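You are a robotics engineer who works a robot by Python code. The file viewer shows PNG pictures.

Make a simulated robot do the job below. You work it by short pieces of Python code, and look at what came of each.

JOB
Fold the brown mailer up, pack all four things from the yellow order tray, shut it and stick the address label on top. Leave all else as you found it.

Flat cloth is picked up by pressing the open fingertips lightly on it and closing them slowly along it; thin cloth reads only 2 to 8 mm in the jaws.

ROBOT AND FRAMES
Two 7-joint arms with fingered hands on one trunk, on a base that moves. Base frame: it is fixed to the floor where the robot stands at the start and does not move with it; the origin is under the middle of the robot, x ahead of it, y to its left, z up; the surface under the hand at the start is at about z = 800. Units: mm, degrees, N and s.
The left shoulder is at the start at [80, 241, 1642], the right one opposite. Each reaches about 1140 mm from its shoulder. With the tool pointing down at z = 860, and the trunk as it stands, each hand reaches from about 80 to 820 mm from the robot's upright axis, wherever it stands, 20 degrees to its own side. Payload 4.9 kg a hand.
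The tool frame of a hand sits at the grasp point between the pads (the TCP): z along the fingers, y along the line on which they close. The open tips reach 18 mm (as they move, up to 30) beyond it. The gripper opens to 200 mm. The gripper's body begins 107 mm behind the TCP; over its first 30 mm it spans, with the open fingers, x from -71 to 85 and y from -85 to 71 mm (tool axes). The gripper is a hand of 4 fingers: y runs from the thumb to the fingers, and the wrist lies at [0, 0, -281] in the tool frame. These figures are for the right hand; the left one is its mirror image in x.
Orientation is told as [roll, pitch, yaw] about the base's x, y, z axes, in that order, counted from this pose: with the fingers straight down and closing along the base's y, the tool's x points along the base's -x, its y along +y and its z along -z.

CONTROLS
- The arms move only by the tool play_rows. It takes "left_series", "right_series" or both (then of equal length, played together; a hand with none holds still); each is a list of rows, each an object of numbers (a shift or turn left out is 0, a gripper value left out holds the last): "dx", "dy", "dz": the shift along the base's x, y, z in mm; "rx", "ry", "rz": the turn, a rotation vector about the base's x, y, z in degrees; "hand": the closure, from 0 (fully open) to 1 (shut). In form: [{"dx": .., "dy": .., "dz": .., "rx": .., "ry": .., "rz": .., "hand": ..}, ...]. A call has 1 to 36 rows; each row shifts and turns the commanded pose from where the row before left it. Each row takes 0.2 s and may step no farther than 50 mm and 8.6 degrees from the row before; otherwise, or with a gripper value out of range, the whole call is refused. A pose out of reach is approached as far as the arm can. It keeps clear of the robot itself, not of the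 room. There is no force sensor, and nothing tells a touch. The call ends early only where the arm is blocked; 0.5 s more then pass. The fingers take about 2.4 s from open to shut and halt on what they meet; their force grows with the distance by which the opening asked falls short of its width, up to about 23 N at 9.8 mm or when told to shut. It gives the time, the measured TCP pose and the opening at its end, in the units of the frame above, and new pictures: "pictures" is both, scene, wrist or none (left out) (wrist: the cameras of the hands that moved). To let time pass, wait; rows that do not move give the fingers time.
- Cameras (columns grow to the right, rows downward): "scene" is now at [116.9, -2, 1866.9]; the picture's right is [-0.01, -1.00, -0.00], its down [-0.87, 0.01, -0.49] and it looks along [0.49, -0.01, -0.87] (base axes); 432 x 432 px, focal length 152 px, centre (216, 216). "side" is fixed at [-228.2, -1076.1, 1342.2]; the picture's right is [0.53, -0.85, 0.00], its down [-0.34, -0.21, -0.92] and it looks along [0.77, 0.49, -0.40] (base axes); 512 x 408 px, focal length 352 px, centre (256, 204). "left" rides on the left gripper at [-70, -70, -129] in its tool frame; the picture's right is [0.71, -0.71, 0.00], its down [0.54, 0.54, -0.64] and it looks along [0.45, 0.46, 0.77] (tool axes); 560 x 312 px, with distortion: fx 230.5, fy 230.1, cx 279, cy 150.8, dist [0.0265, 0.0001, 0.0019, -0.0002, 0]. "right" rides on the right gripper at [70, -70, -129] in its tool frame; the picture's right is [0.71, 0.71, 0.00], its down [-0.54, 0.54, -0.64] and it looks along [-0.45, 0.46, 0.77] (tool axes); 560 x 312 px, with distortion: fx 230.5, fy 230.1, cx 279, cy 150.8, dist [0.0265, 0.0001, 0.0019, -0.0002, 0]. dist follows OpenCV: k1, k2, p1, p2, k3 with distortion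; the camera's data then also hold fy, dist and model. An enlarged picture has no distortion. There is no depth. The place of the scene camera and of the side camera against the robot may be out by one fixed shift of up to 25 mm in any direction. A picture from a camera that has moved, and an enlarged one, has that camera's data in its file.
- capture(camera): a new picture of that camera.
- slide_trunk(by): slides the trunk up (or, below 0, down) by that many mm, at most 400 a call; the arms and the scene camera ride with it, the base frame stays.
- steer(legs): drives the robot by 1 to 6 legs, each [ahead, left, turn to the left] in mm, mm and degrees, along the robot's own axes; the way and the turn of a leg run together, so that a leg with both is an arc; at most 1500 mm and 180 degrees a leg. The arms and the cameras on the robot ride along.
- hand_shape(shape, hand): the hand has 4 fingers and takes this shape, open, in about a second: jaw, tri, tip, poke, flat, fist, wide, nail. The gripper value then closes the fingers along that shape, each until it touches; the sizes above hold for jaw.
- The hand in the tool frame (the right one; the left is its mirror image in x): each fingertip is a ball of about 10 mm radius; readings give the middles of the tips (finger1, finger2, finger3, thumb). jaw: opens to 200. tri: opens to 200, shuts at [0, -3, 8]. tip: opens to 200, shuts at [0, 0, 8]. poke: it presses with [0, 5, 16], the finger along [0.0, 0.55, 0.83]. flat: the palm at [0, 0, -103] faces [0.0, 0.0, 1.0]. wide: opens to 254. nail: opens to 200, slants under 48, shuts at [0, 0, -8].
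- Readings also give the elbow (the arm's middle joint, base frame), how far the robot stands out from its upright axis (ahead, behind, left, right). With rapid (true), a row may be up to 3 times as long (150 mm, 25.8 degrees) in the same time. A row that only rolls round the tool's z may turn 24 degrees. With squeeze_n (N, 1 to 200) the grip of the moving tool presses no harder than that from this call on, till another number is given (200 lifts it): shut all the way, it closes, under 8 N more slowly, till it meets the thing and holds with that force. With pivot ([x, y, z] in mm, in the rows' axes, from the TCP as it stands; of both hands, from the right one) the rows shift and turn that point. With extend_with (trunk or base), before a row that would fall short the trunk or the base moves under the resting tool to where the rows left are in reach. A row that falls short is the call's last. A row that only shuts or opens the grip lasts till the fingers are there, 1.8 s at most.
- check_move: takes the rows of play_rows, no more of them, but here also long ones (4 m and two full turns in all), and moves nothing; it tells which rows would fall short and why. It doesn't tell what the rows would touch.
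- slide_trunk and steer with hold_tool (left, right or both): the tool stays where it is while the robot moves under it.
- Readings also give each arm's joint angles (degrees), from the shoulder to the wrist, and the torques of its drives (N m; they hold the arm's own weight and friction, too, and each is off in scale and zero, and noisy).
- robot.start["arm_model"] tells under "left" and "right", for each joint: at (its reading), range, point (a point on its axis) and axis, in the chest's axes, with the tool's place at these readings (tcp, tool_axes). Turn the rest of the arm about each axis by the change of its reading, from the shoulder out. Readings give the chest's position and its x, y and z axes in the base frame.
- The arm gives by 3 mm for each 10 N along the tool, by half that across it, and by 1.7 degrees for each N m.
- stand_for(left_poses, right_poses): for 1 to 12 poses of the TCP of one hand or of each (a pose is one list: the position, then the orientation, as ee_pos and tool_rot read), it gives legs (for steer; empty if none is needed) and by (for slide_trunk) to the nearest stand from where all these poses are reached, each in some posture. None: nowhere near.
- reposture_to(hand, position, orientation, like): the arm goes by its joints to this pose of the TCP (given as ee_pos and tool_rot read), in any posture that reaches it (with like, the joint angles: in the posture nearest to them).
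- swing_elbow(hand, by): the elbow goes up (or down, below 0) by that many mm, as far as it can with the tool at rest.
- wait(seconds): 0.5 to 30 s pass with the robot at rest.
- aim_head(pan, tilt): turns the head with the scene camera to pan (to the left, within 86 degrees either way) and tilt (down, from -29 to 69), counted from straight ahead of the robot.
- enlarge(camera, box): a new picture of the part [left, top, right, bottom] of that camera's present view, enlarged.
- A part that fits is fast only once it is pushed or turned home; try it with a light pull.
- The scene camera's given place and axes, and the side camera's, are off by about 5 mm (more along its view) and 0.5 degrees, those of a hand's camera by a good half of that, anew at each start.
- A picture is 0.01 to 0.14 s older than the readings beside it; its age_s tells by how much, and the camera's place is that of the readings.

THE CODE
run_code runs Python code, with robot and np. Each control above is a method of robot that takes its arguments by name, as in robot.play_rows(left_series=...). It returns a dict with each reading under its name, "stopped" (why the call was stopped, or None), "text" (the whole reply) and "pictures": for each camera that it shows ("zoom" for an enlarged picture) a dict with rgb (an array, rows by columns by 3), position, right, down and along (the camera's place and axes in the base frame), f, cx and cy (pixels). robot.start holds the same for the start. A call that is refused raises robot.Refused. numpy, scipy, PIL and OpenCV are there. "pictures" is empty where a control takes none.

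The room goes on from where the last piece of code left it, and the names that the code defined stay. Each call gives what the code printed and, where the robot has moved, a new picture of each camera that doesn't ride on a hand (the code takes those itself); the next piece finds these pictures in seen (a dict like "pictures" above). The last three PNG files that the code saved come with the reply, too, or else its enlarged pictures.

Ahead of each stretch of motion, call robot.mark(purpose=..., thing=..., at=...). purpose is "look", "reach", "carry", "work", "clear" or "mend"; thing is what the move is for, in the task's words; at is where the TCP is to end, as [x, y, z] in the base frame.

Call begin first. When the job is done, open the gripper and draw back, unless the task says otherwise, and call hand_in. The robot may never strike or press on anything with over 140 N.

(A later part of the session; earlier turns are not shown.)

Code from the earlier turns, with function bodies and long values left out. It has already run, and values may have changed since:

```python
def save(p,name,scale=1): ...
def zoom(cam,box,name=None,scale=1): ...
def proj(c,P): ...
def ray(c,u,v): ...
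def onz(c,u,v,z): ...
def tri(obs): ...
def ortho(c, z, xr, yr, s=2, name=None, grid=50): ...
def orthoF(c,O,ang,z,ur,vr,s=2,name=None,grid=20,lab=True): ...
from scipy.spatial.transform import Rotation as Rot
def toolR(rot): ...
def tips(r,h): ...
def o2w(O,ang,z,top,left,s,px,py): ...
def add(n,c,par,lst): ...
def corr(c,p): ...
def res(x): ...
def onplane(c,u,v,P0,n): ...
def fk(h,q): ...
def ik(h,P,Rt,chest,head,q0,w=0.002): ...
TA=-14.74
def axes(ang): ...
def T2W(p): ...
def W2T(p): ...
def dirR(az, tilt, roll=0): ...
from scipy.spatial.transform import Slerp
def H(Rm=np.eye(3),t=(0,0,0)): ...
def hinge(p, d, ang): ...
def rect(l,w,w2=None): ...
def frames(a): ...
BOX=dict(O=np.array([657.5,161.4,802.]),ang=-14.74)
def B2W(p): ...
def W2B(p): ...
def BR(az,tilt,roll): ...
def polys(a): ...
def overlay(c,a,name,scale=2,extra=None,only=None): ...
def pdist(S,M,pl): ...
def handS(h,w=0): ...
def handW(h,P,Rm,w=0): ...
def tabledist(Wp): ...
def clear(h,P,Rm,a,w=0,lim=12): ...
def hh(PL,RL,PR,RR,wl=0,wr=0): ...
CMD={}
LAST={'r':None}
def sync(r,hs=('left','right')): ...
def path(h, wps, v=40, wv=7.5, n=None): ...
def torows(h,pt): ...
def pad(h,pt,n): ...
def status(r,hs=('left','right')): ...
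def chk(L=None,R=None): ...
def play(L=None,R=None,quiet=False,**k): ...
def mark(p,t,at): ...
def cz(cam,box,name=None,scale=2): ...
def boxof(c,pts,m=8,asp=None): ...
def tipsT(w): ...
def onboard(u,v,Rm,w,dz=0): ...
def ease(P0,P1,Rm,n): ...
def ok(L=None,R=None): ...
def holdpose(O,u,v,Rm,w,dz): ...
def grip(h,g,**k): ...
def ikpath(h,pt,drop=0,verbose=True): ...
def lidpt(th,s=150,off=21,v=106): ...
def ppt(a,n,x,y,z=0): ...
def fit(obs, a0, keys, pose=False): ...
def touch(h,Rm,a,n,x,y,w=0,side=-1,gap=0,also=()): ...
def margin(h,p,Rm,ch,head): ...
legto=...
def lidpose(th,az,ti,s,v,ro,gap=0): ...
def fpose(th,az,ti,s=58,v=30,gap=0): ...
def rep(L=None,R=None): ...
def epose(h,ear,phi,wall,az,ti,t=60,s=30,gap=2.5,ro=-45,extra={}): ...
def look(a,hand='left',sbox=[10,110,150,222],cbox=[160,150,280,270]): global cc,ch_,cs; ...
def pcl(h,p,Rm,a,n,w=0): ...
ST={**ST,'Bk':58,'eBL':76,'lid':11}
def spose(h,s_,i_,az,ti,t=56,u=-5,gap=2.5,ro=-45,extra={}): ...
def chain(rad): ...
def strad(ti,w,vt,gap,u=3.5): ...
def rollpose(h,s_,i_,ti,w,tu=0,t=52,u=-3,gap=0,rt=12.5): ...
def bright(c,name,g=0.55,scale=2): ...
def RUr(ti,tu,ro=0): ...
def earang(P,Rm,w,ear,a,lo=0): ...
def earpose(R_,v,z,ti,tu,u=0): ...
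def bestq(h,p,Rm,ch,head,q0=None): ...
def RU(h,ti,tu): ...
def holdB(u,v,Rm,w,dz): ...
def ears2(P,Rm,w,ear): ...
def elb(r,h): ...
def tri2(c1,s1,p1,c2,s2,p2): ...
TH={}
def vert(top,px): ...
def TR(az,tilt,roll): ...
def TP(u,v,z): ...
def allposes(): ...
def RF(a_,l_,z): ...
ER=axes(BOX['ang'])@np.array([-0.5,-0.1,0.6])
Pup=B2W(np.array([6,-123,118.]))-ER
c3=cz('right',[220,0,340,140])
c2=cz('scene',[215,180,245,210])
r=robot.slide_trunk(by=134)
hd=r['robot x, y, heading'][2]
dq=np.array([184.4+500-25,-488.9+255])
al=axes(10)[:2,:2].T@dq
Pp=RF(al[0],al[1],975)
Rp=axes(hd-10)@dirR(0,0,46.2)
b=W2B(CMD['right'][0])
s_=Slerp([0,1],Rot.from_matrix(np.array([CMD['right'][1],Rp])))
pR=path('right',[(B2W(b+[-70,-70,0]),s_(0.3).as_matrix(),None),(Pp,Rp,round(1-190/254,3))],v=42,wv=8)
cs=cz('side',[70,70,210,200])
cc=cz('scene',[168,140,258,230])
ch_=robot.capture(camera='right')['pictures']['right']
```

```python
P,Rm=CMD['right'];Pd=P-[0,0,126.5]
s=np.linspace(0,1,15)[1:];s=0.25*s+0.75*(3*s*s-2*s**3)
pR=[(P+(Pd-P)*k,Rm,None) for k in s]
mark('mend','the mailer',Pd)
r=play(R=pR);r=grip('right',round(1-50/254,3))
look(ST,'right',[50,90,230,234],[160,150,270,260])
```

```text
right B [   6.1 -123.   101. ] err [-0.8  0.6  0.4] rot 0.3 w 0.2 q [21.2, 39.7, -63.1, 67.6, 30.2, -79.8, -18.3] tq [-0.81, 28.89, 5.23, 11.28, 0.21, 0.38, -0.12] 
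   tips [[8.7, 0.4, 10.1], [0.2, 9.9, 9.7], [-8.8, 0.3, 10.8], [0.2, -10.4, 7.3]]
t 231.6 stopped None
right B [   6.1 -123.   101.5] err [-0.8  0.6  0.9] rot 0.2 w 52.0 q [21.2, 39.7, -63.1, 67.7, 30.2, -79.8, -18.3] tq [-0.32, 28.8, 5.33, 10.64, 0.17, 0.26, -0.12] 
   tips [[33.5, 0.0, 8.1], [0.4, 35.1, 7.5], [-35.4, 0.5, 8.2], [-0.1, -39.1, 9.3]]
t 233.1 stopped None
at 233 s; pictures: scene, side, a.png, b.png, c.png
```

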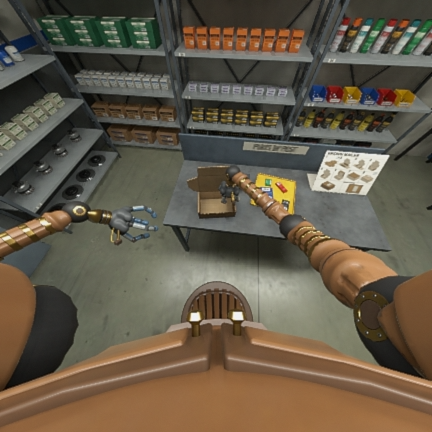

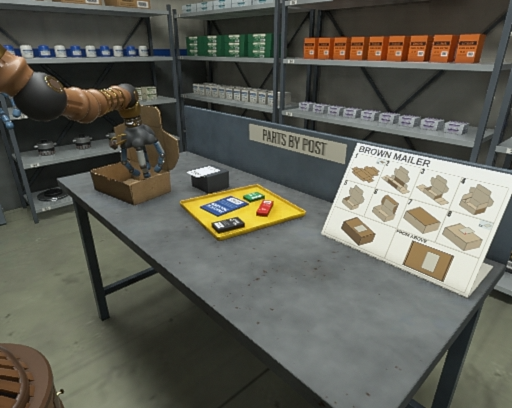

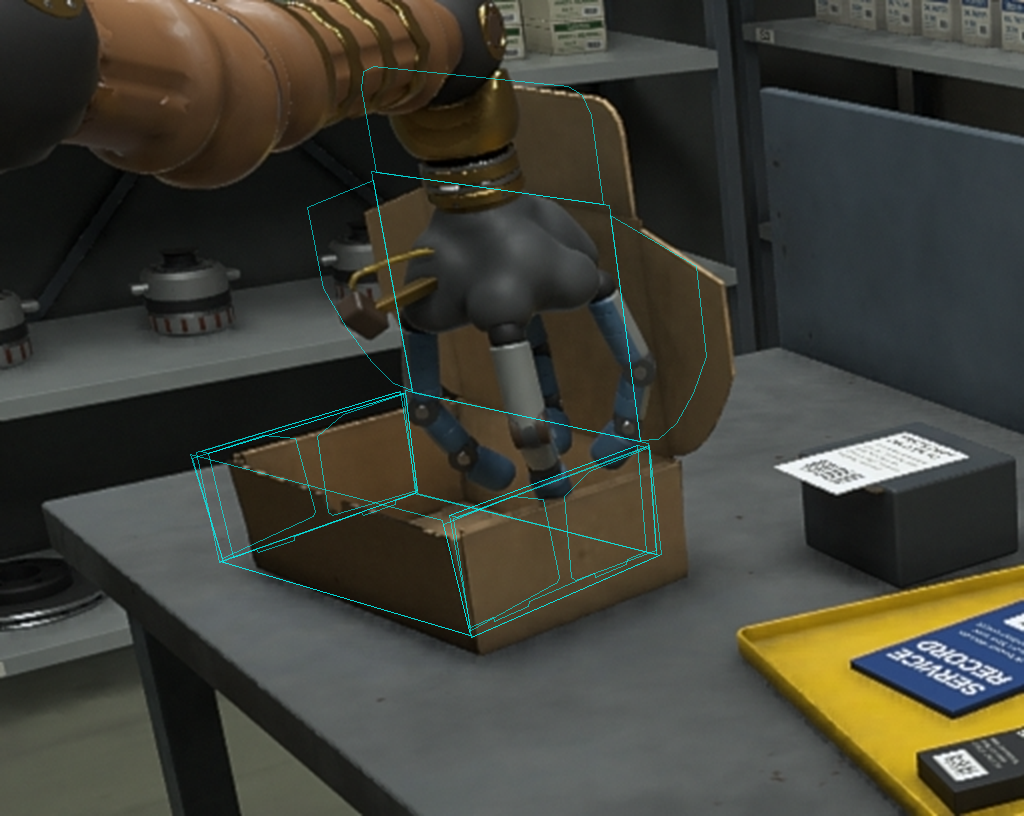

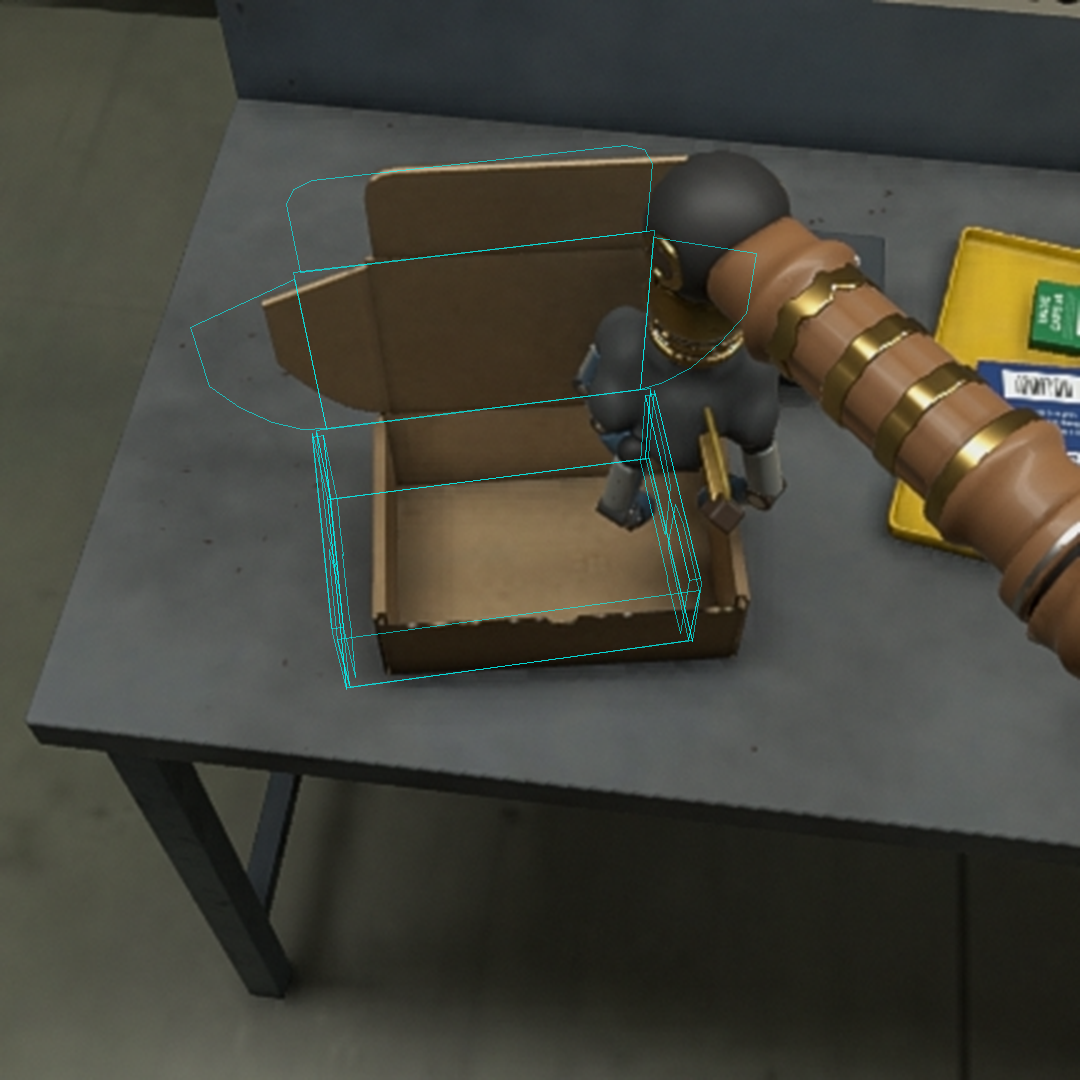

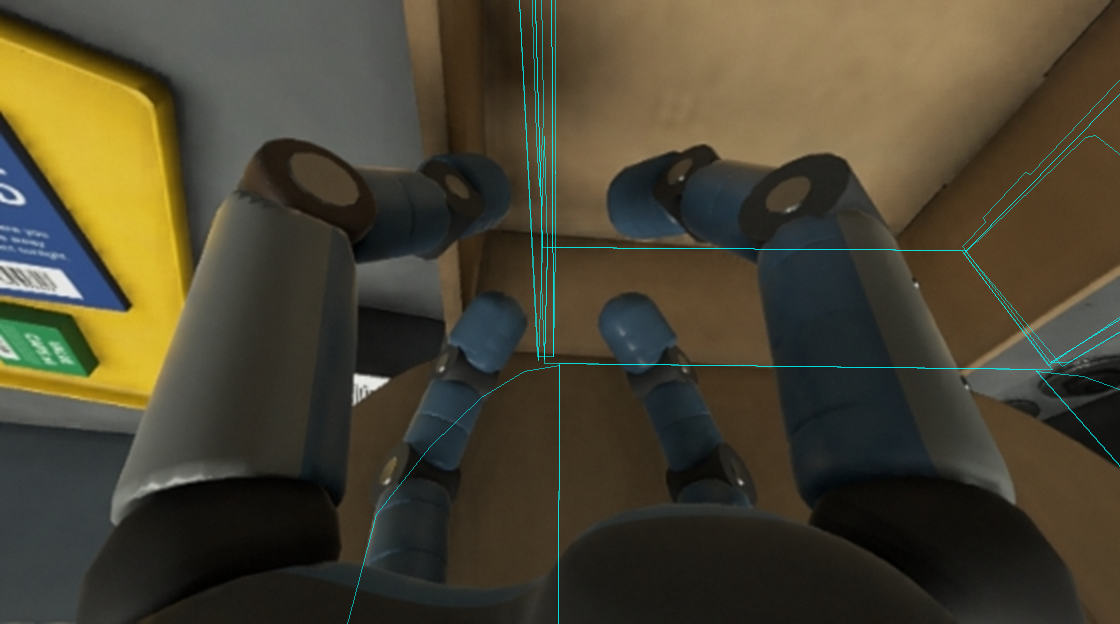

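```python
obs=[(cs,2,(479,653),'base',(-88,-132.5,-1.5)),(cs,2,(256,563),'base',(-88,132.5,-1.5)),(cs,2,(687,576),'base',(88,-132.5,-1.5)),(cs,2,(231,460),'F',(84,-128)),(cs,2,(446,536),'F',(84,128)),
(cc,2.5,(386,672),'base',(-88,132.5,-1.5)),(cc,2.5,(738,655),'base',(-88,-132.5,-1.5)),(cc,2.5,(397,483),'base',(85,123,1.5)),(cc,2.5,(381,625),'F',(84,-128)),(cc,2.5,(742,611),'F',(84,128)),(cc,2.5,(380,413),'Bk',(83.5,128)),(cc,2.5,(263,304),'dL',(74,-136.5)),(cs,2,(724,283),'dR',(74,136.5)),(cs,2,(365,211),'dL',(74,-136.5))]
a=fit(obs,ST,['F','Bk','lid'],pose=True);ST.update(a)
hd=r['robot x, y, heading'][2]
b=W2B(CMD['right'][0]);s_=Slerp([0,1],Rot.from_matrix(np.array([CMD['right'][1],Rp])))
pR=path('right',[(B2W(b+[-8,-3,32]),None,None,20),(B2W(b+[-75,-80,62]),s_(0.35).as_matrix(),round(1-185/254,3)),(Pp,Rp,round(1-185/254,3))],v=42,wv=8)
k0=[i for i,p in enumerate(pR) if p[2] is not None][0]
for i,(p,Rm,_) in enumerate(pR): print(W2B(p).round(),clear('right',p,Rm,ST,min(185,52+max(i-k0,0)*20),lim=22))
print(ok(R=pR))
mark('reach','service record booklet',Pp)
r=play(R=pR)
```

```text
{'F': 83.3, 'Bk': 86.9, 'lid': 5.4} res [4.1 3.3 4.5 2.4 1.4 2.1 2.6 0.5 2.1 2.  0.1 1.  1.8 0.9] ('T', array([  14.4, -107.9,  802. ]), np.float64(10.03))
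[ 17. -84. 122.] lid/fing:8 lid/palm:16 tuck/palm:16 dR/fing:5 tR/tip:19 iR/tip:19
[  9. -88. 137.] lid/fing:13 dR/fing:10
[  -9. -107.  148.] dR/fing:16
[ -34. -136.  158.] 
[ -56. -165.  163.] 
[ -74. -190.  166.] 
[ -92. -215.  168.] 
[-109. -242.  170.] 
[-126. -268.  172.] 
[-142. -296.  173.] 
[-157. -324.  173.] 
True
right B [-159.8 -323.8  172.9] err [-3.2  0.1 -0.1] rot 0.5 w 183.8 q [69.4, 44.3, -91.2, 100.4, 45.1, -96.4, -97.1] tq [-0.66, 21.06, 7.81, 9.72, 0.29, 0.01, -0.08] 
   tips [[102.3, 0.0, 7.9], [0.2, 101.6, 7.7], [-102.4, -0.2, 7.8], [-0.1, -102.0, 7.9]]
t 235.9 stopped None
at 236 s; pictures: scene, side
```

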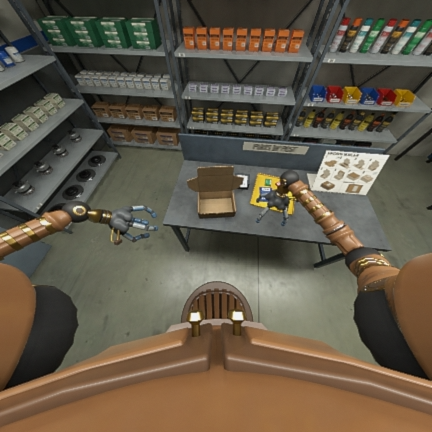

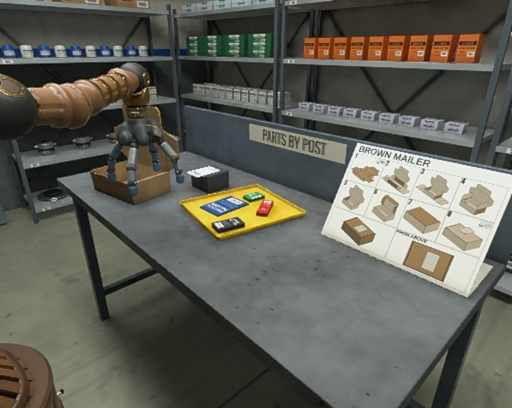

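```python
mark('reach','service record booklet',TP(159,-489,975))
r=robot.steer(legs=[legto(-500,-255,10)]);sync(r);print(r['stopped']);status(r)
print(W2T(np.r_[r['robot x, y, heading'][:2],0]),r['robot x, y, heading'][2]-TA,W2T(CMD['right'][0]),r['chest position'])
def thingpts(n):
    return np.array([TP(*c) for c in TH[n]['corners']])
ch_=robot.capture(camera='right')['pictures']['right'];overlay(ch_,None,'c.png',2,extra=np.vstack([thingpts(n) for n in('book','green','red','black','tray')]))
cst=cz('side',[195,195,255,232]);overlay(cst,None,'a.png',2.4)
```

```text
None
left B [-57.7 276.6 283. ] err [0. 0. 0.] rot 0.0 w 80.9 q [94.8, 80.2, -120.5, 119.6, 103.2, -44.6, -19.0] tq [1.94, 16.12, 16.36, 4.75, 0.99, 0.81, 0.36] 
   tips [[-50.2, -0.3, 7.3], [0.1, 50.3, 7.9], [50.4, -0.5, 8.5], [0.1, -50.5, 8.0]]
right B [  76.9 -402.5  170.6] err [0. 0. 0.] rot 0.0 w 183.8 q [69.4, 44.3, -91.2, 100.3, 45.1, -96.5, -97.0] tq [-0.42, 20.24, 8.07, 9.73, 0.3, -0.08, -0.13] 
   tips [[102.3, 0.0, 7.9], [0.2, 101.6, 7.7], [-102.4, -0.2, 7.8], [-0.1, -102.0, 7.9]]
t 238.6 stopped None
[-494.78162021 -259.01287285    0.        ] 10.04 [ 160.26971537 -490.87664269  972.6       ] [116.3, 37.8, 1559.7]
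at 239 s; pictures: scene, side, c.png, a.png
```

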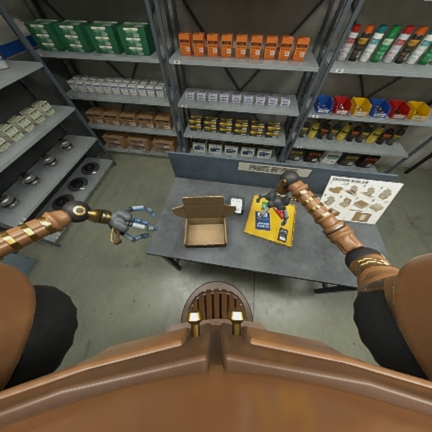

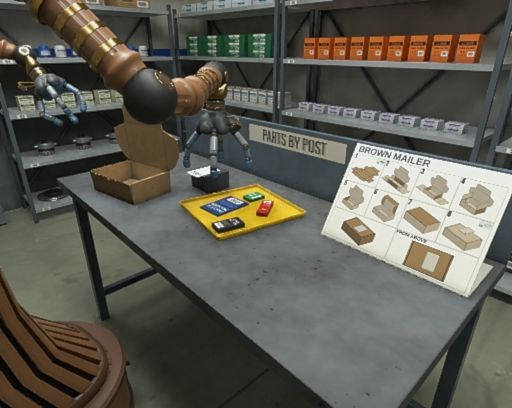

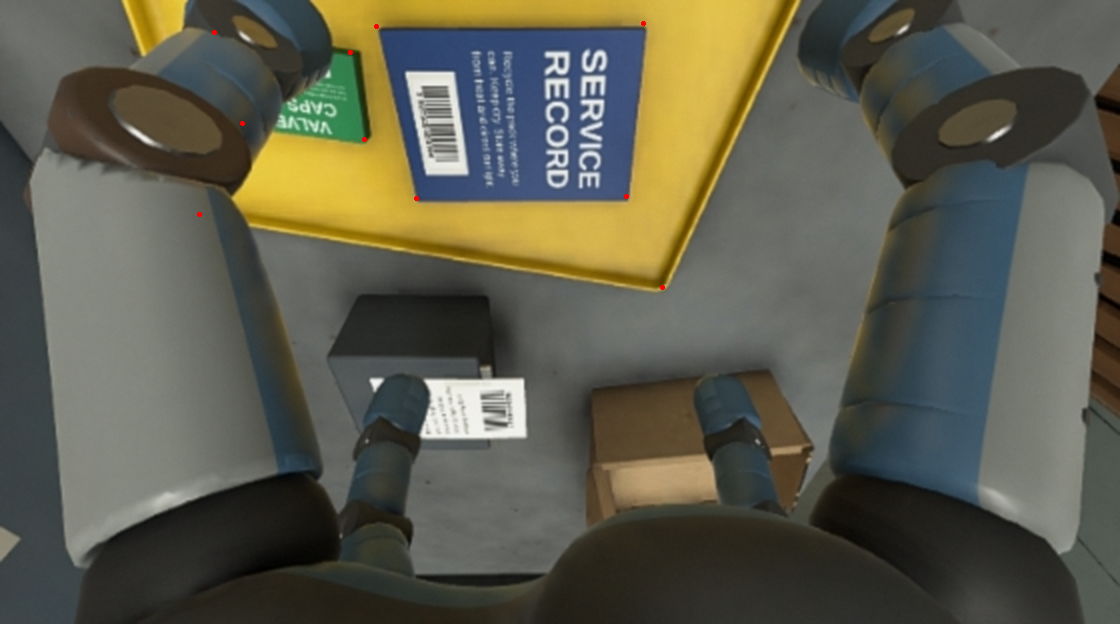

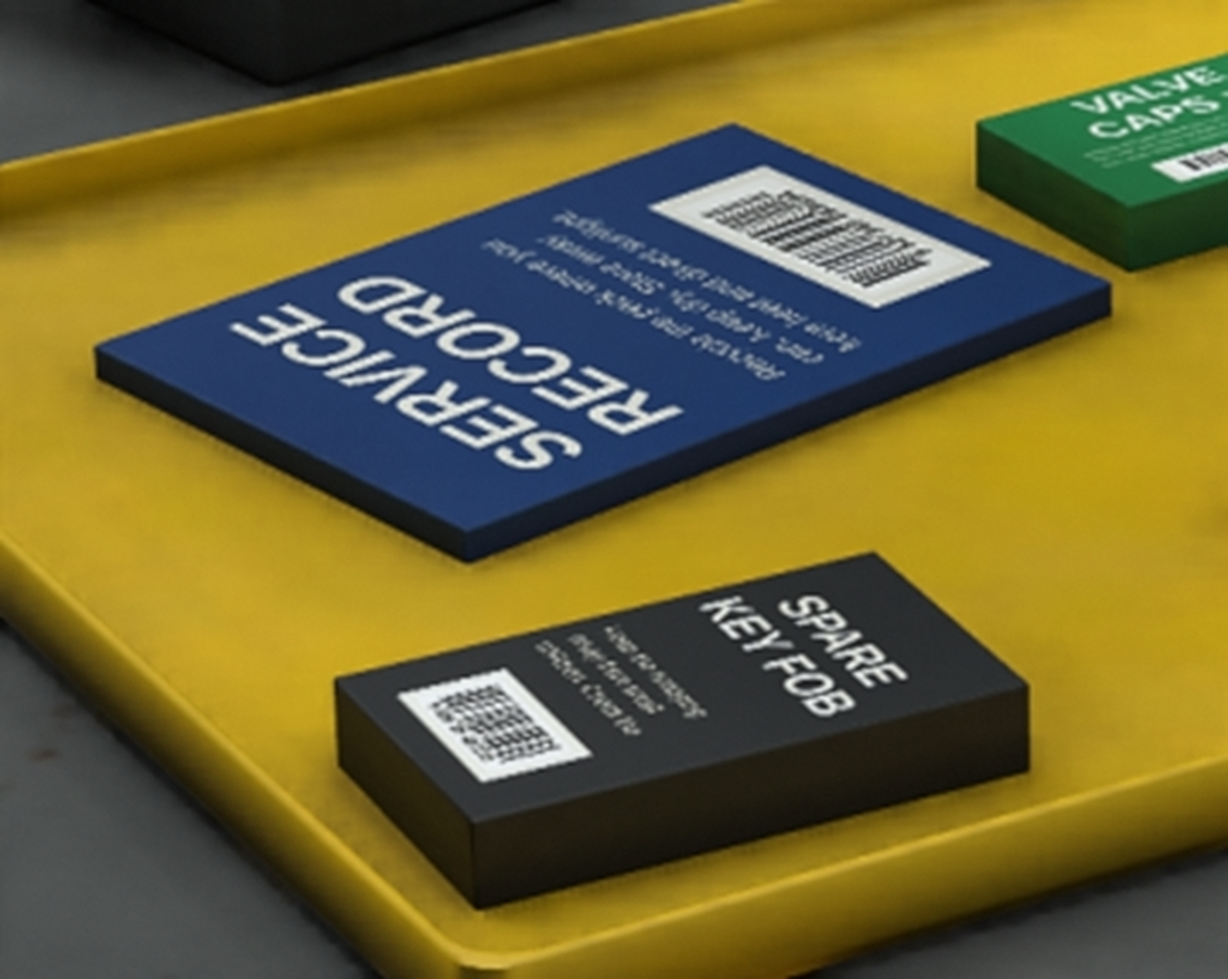

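```python
import inspect
c1=cz('scene',[130,110,330,310]);overlay(c1,ST,'a.png',2.5,extra=np.vstack([thingpts(n) for n in TH]))
c2=robot.capture(camera='side')['pictures']['side'];overlay(c2,None,'b.png',2)
c3=robot.capture(camera='right')['pictures']['right'];overlay(c3,None,'c.png',2,extra=np.vstack([thingpts(n) for n in ['book','green','red','black']]))
print(LAST['r']['text'][:2500])
```

```text
t: 238.6
left_ee_pos: [609.2, 333.8, 1085.0]
left_tool_rot: [30.3, -27.4, -131.5]
left_gripper_width: 80.9
left_shape: jaw
left_fingertips: [[-50.2, -0.3, 7.3], [0.1, 50.3, 7.9], [50.4, -0.5, 8.5], [0.1, -50.5, 8.0]]
left_joint angles: [94.8, 80.2, -120.5, 119.6, 103.2, -44.6, -19.0]
left_joint torques: [1.94, 16.12, 16.36, 4.75, 0.99, 0.81, 0.36]
left_elbow: [243.6, 709.6, 1463.1]
right_ee_pos: [687.6, -354.1, 972.6]
right_tool_rot: [0.5, 0.2, 31.0]
right_gripper_width: 183.8
right_shape: wide
right_fingertips: [[102.3, 0.0, 7.9], [0.2, 101.6, 7.7], [-102.4, -0.2, 7.8], [-0.1, -102.0, 7.9]]
right_joint angles: [69.4, 44.3, -91.2, 100.3, 45.1, -96.5, -97.0]
right_joint torques: [-0.42, 20.24, 8.07, 9.73, 0.3, -0.08, -0.13]
right_elbow: [293.5, -499.3, 1238.8]
trunk travel left (down, up): [-577.0, 263.0]
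robot x, y, heading: [113.1, 36.8, -4.7]
stands out: [709.0, 300.0, 764.0, 610.0]
chest position: [116.3, 37.8, 1559.7]
chest axes: [[0.9965, -0.0835, -0.0036], [0.0835, 0.9965, -0.0004], [0.0036, 0.0001, 1.0]]
head pan, tilt: [-0.7, 60.2]
at 239 s; pictures: a.png, b.png, c.png
```

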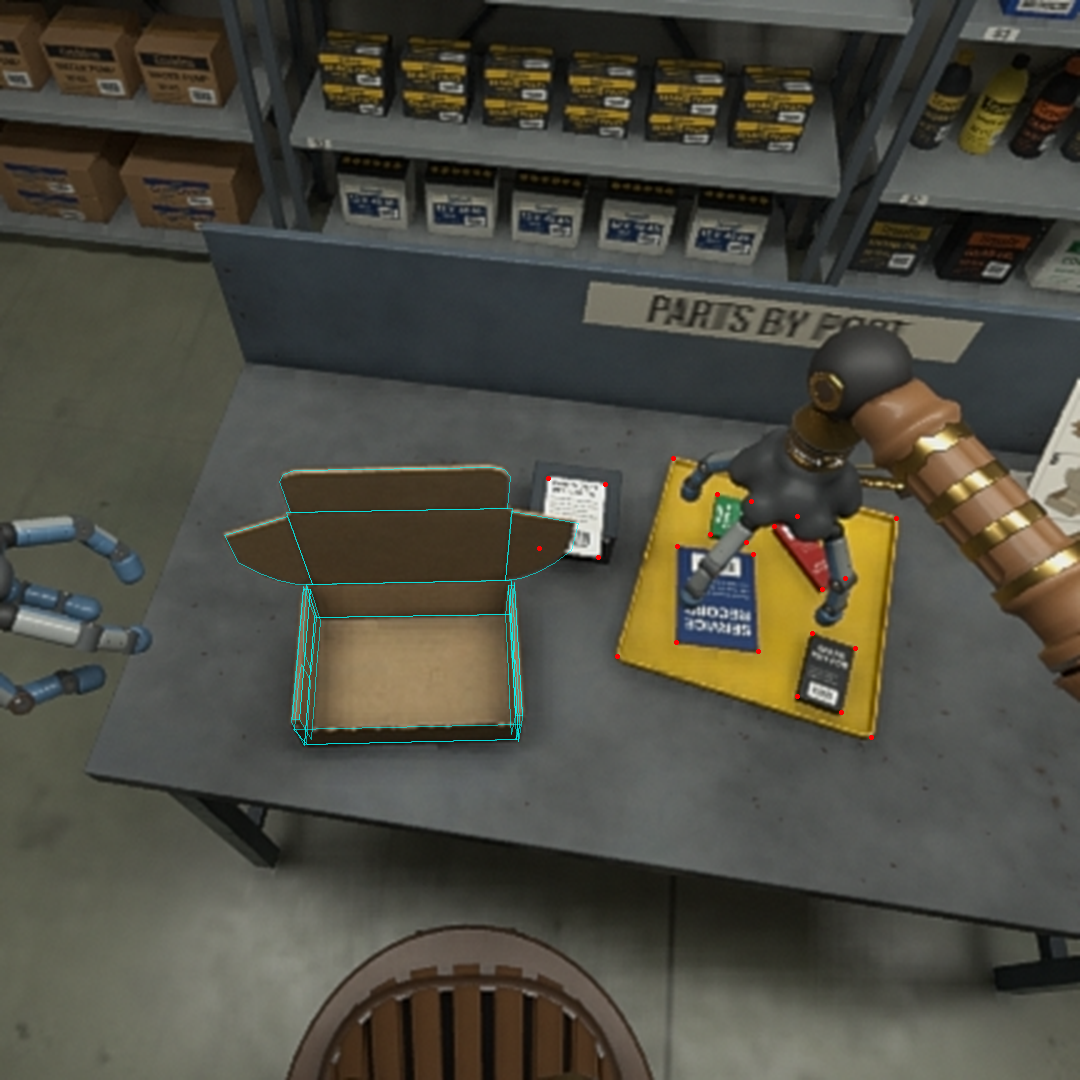

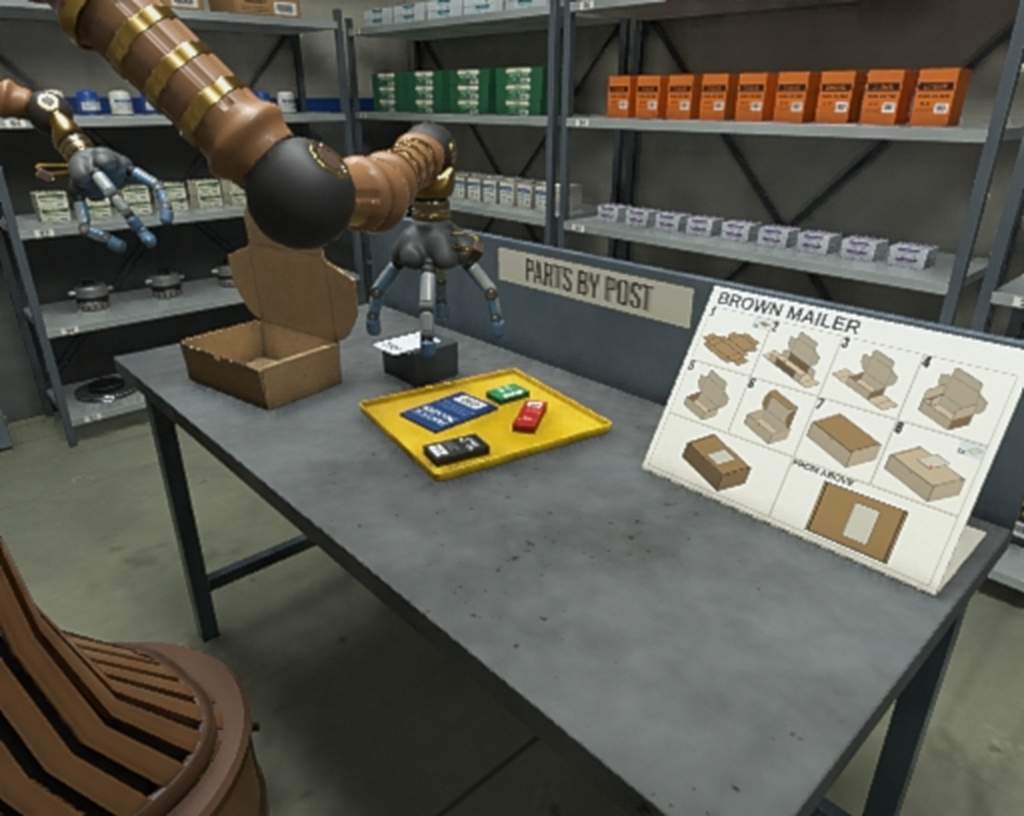

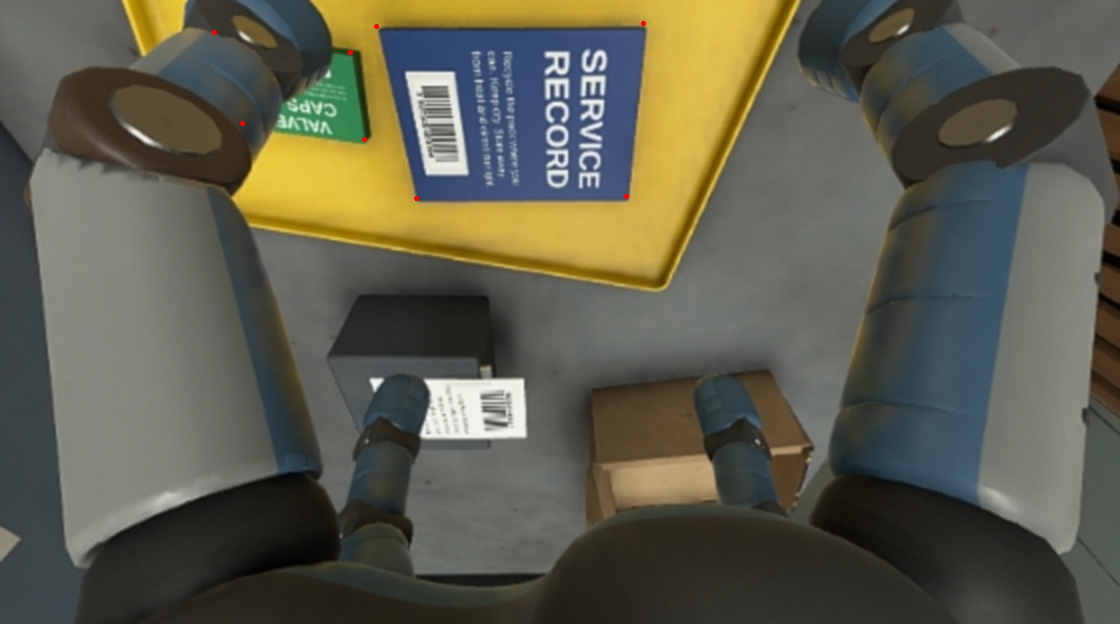

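```python
bk=TH['book']['c'];Rb=TR(0,0,46.2)
hw=lambda w:1-w/254
wps=[(TP(bk[0],bk[1],860),Rb,hw(172),35),(TP(bk[0],bk[1],835),Rb,None,15),(TP(bk[0],bk[1],823),Rb,None,6)]
pr=path('right',wps)
print(len(pr),ok(R=pr))
mark('reach','service record booklet',wps[-1][0])
r=play(R=pr)
print(W2T(tips(r,'right')).round(1))
c3=robot.capture(camera='right')['pictures']['right'];overlay(c3,None,'c.png',2,extra=np.vstack([thingpts(n) for n in ['book','green','red','black']]))
cs=cz('side',[170,165,290,245]);overlay(cs,None,'a.png',2)
```

```text
7 True
right B [ 100.3 -405.2   21.9] err [-0.7 -0.4  0.9] rot 0.2 w 171.7 q [62.5, 39.4, -92.6, 78.6, 40.0, -79.4, -104.2] tq [-0.45, 21.34, 6.59, 9.26, 0.33, 0.1, -0.16] 
   tips [[95.8, -0.4, 8.0], [0.2, 96.0, 8.4], [-95.7, 0.9, 8.3], [-0.1, -96.0, 7.1]]
t 240.3 stopped None
[[ 117.9 -559.   815.9]
 [ 114.2 -423.3  815.3]
 [ 249.2 -419.6  815.6]
 [ 253.3 -555.7  817. ]]
at 240 s; pictures: scene, side, c.png, a.png
```

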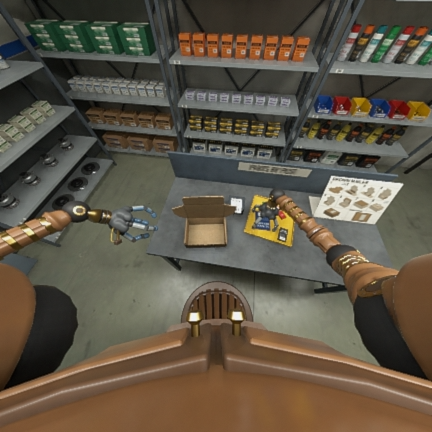

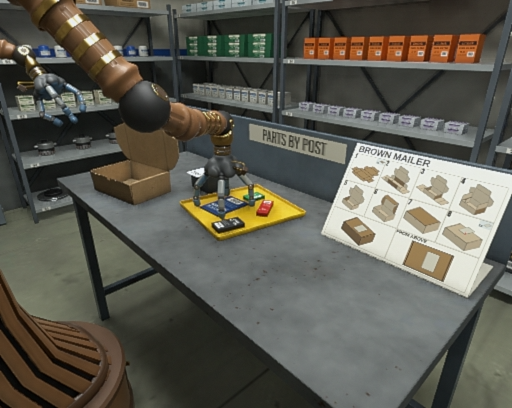

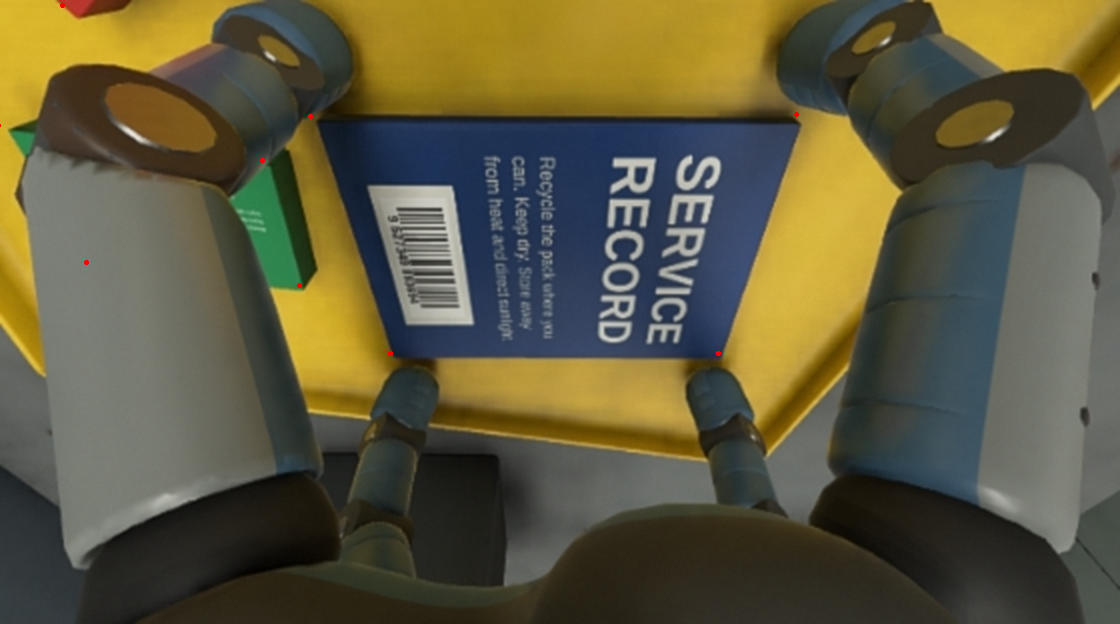

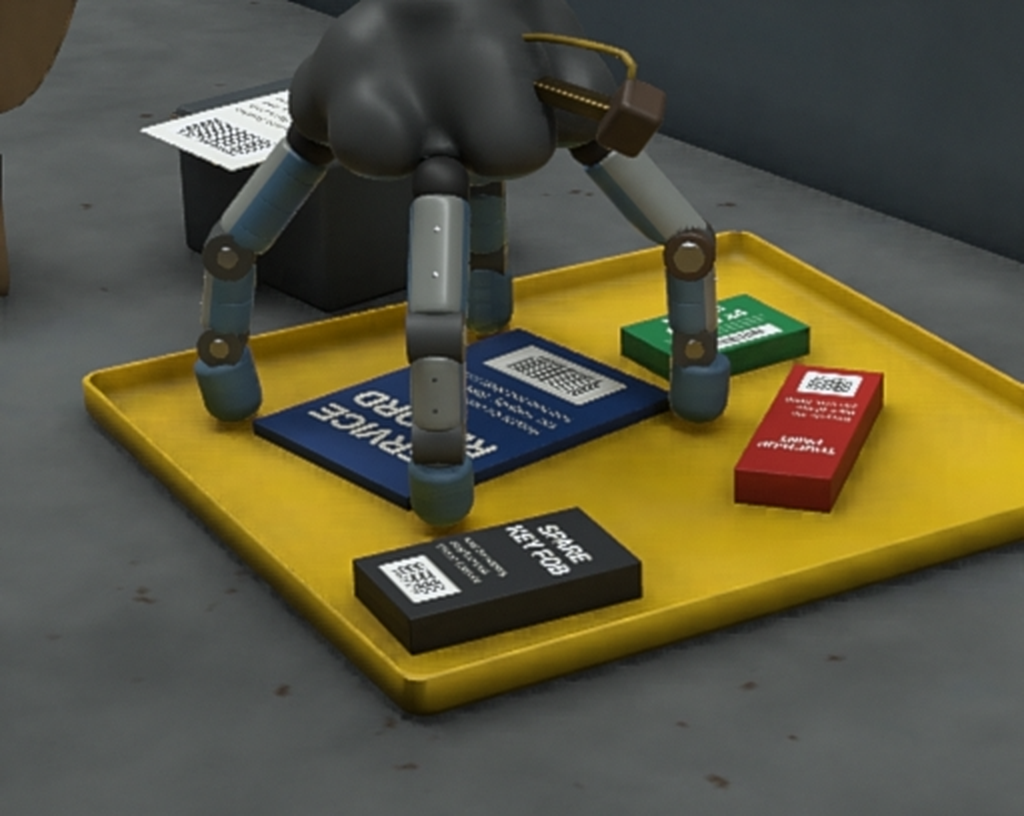

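```python
cs=cz('side',[188,198,228,228]);overlay(cs,None,'a.png',2)
z1=zoom('right',[370,0,470,80]);overlay(z1,None,'b.png',2)
z2=zoom('right',[170,160,250,220]);overlay(z2,None,'c.png',2)
for px in [(319,122),(800,124),(392,357),(722,359)]:
    o,d=ray(c3,np.array(px)/2) if False else (None,None)
```

```text
at 240 s; pictures: a.png, b.png, c.png
```

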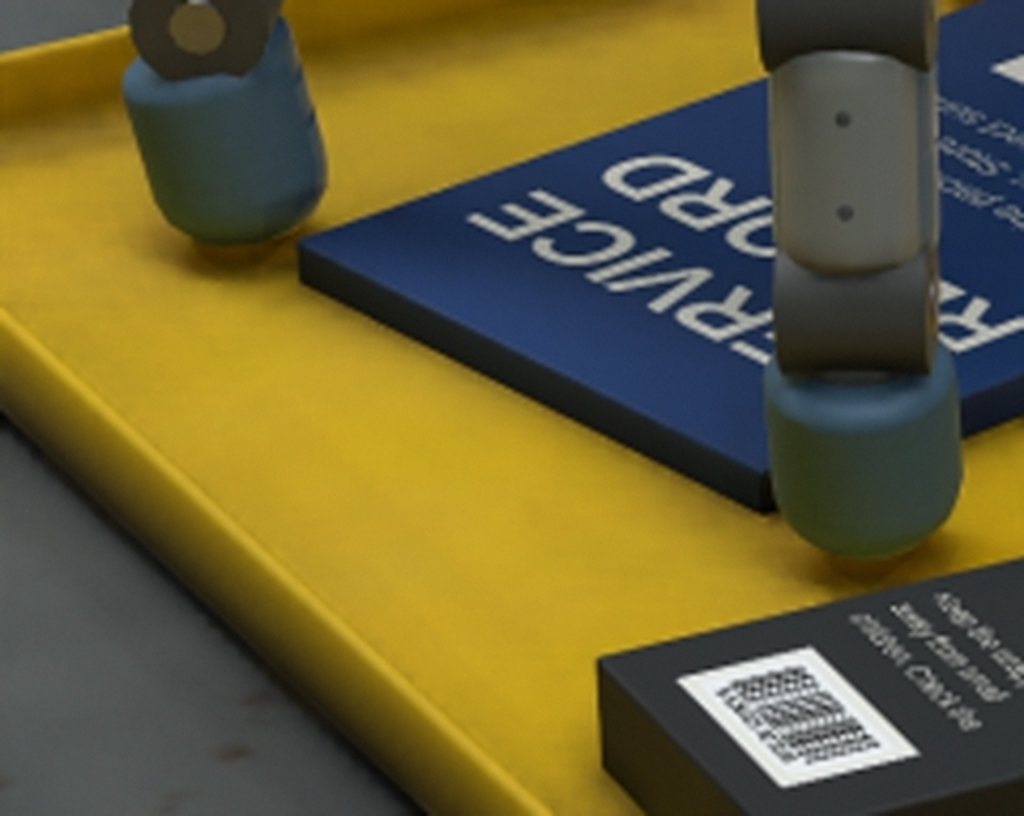

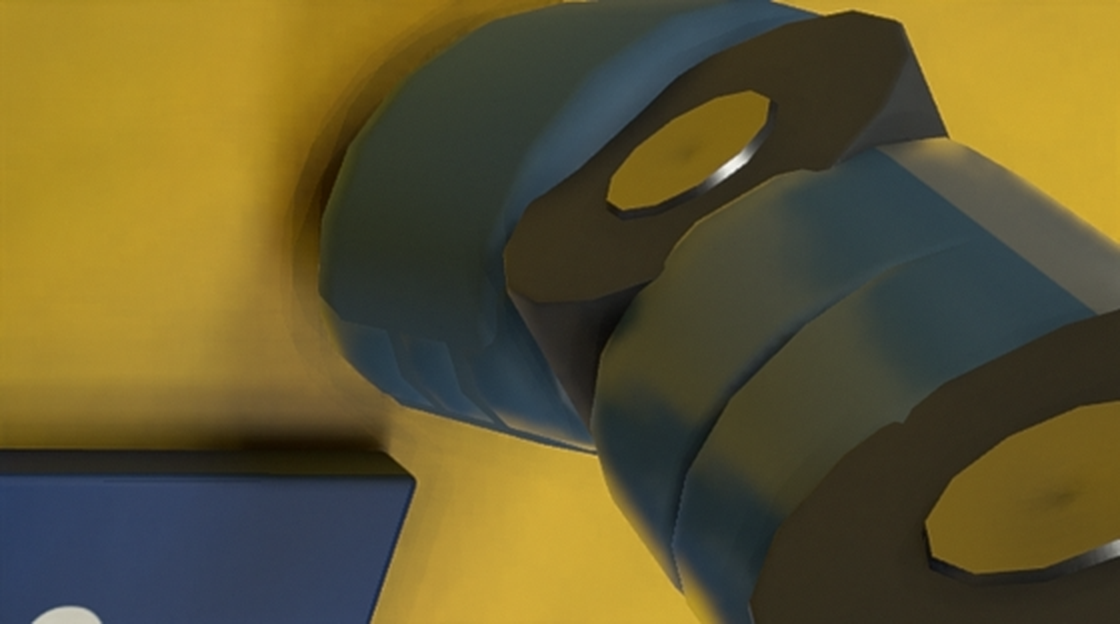

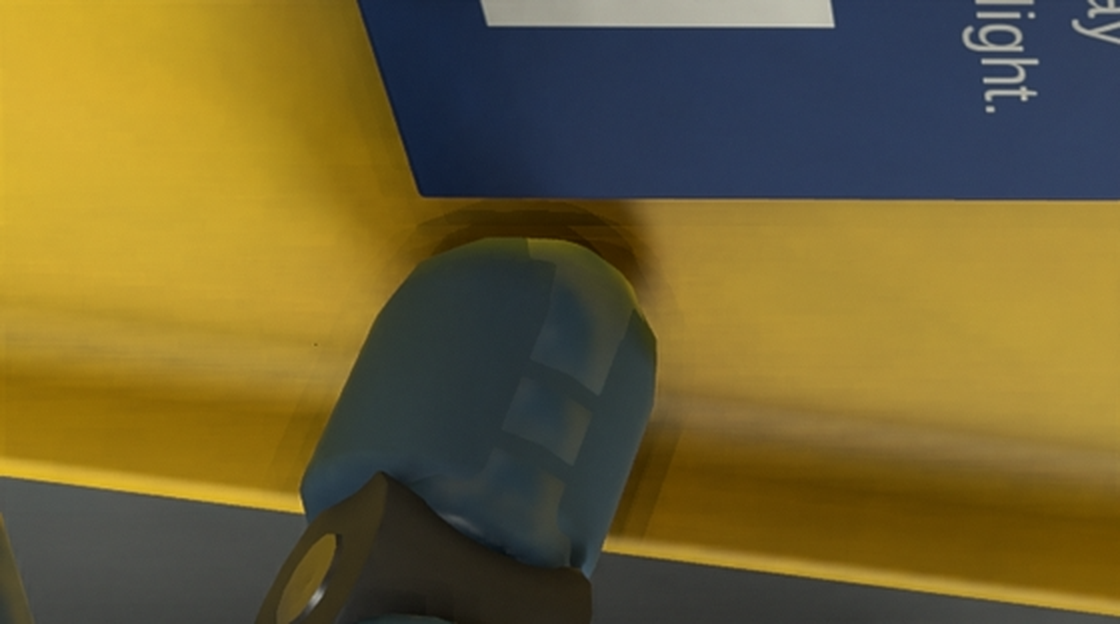

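```python
P=TP(bk[0]+0.7,bk[1]+0.4,818.5)
mark('reach','service record booklet',P)
r=play(R=path('right',[(P,Rb)],n=2))
print(W2T(tips(r,'right')).round(1))
cs=cz('side',[188,198,228,228]);overlay(cs,None,'a.png',2)
```

```text
right B [ 100.5 -404.6   18.8] err [-1.2 -0.   2.3] rot 0.3 w 171.8 q [62.1, 39.3, -92.3, 77.8, 40.3, -78.9, -104.5] tq [-1.09, 21.0, 5.53, 7.59, 0.13, 0.32, -0.18] 
   tips [[95.8, -0.4, 8.0], [0.2, 96.0, 8.4], [-95.7, 0.9, 8.3], [-0.1, -96.0, 7.1]]
t 241.0 stopped None
[[ 118.1 -558.3  812.5]
 [ 114.3 -422.6  812.6]
 [ 249.3 -418.9  812.8]
 [ 253.4 -555.   813.5]]
at 241 s; pictures: scene, side, a.png
```

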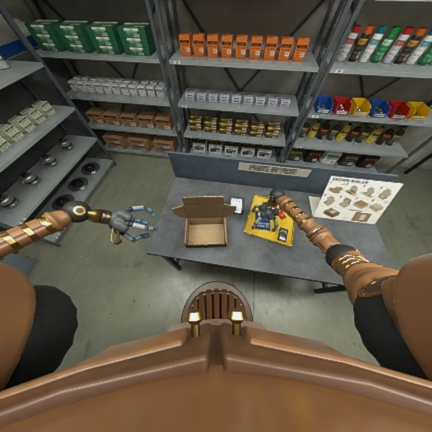

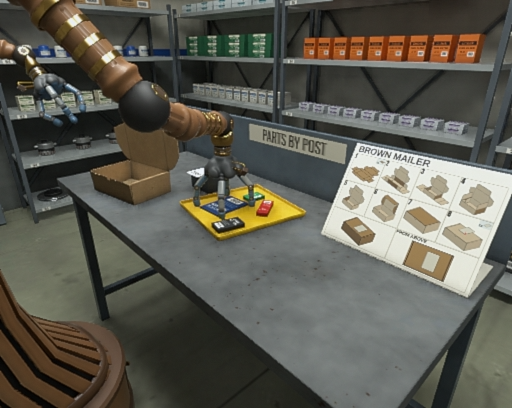

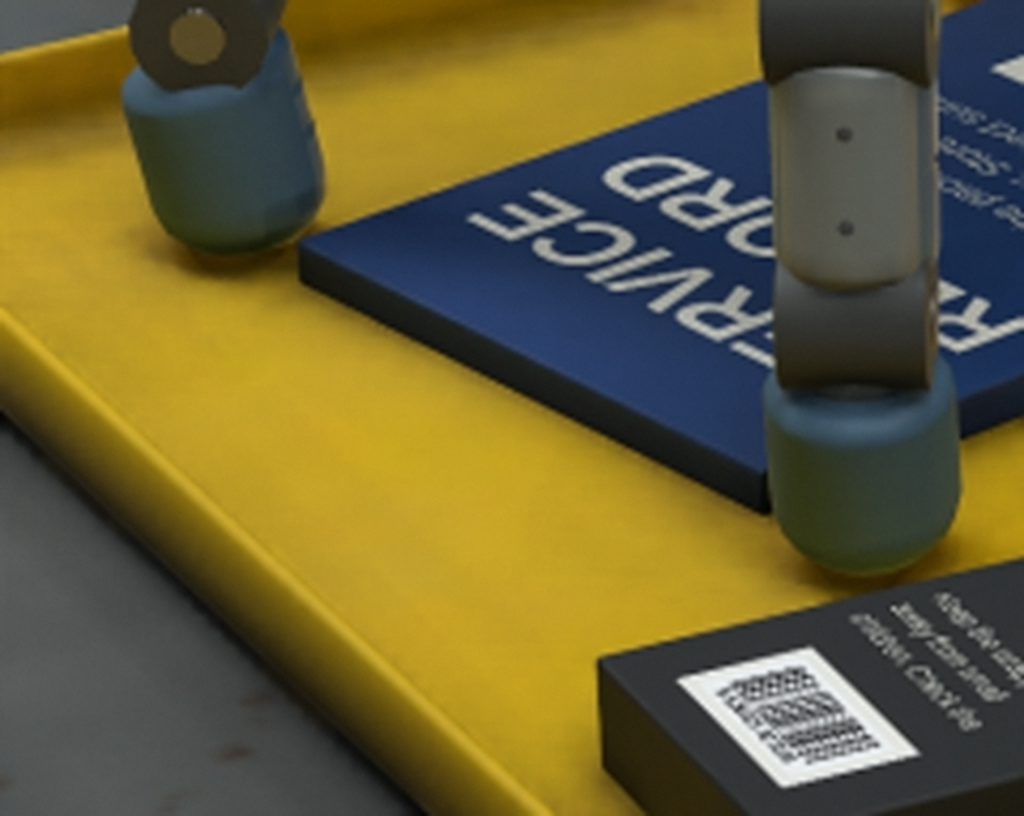

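```python
mark('reach','service record booklet',CMD['right'][0])
r=grip('right',1.0,squeeze_n=7)
print(W2T(tips(r,'right')).round(1))
cs=cz('side',[185,185,255,235]);overlay(cs,None,'a.png',2)
c3=robot.capture(camera='right')['pictures']['right'];overlay(c3,None,'c.png',2)
```

```text
right B [ 100.8 -404.7   18.9] err [-0.9 -0.1  2.4] rot 0.0 w 162.6 q [62.0, 39.4, -92.3, 77.8, 40.2, -79.0, -104.4] tq [-1.26, 20.18, 4.85, 7.29, 0.28, 0.17, -0.12] 
   tips [[91.1, 0.4, 7.8], [0.1, 89.9, 8.5], [-89.9, -0.2, 7.7], [-0.2, -91.2, 8.2]]
t 241.7 stopped None
[[ 120.9 -554.3  813.1]
 [ 119.2 -426.7  812.4]
 [ 246.6 -424.   813.2]
 [ 250.2 -551.7  812.7]]
at 242 s; pictures: scene, side, a.png, c.png
```

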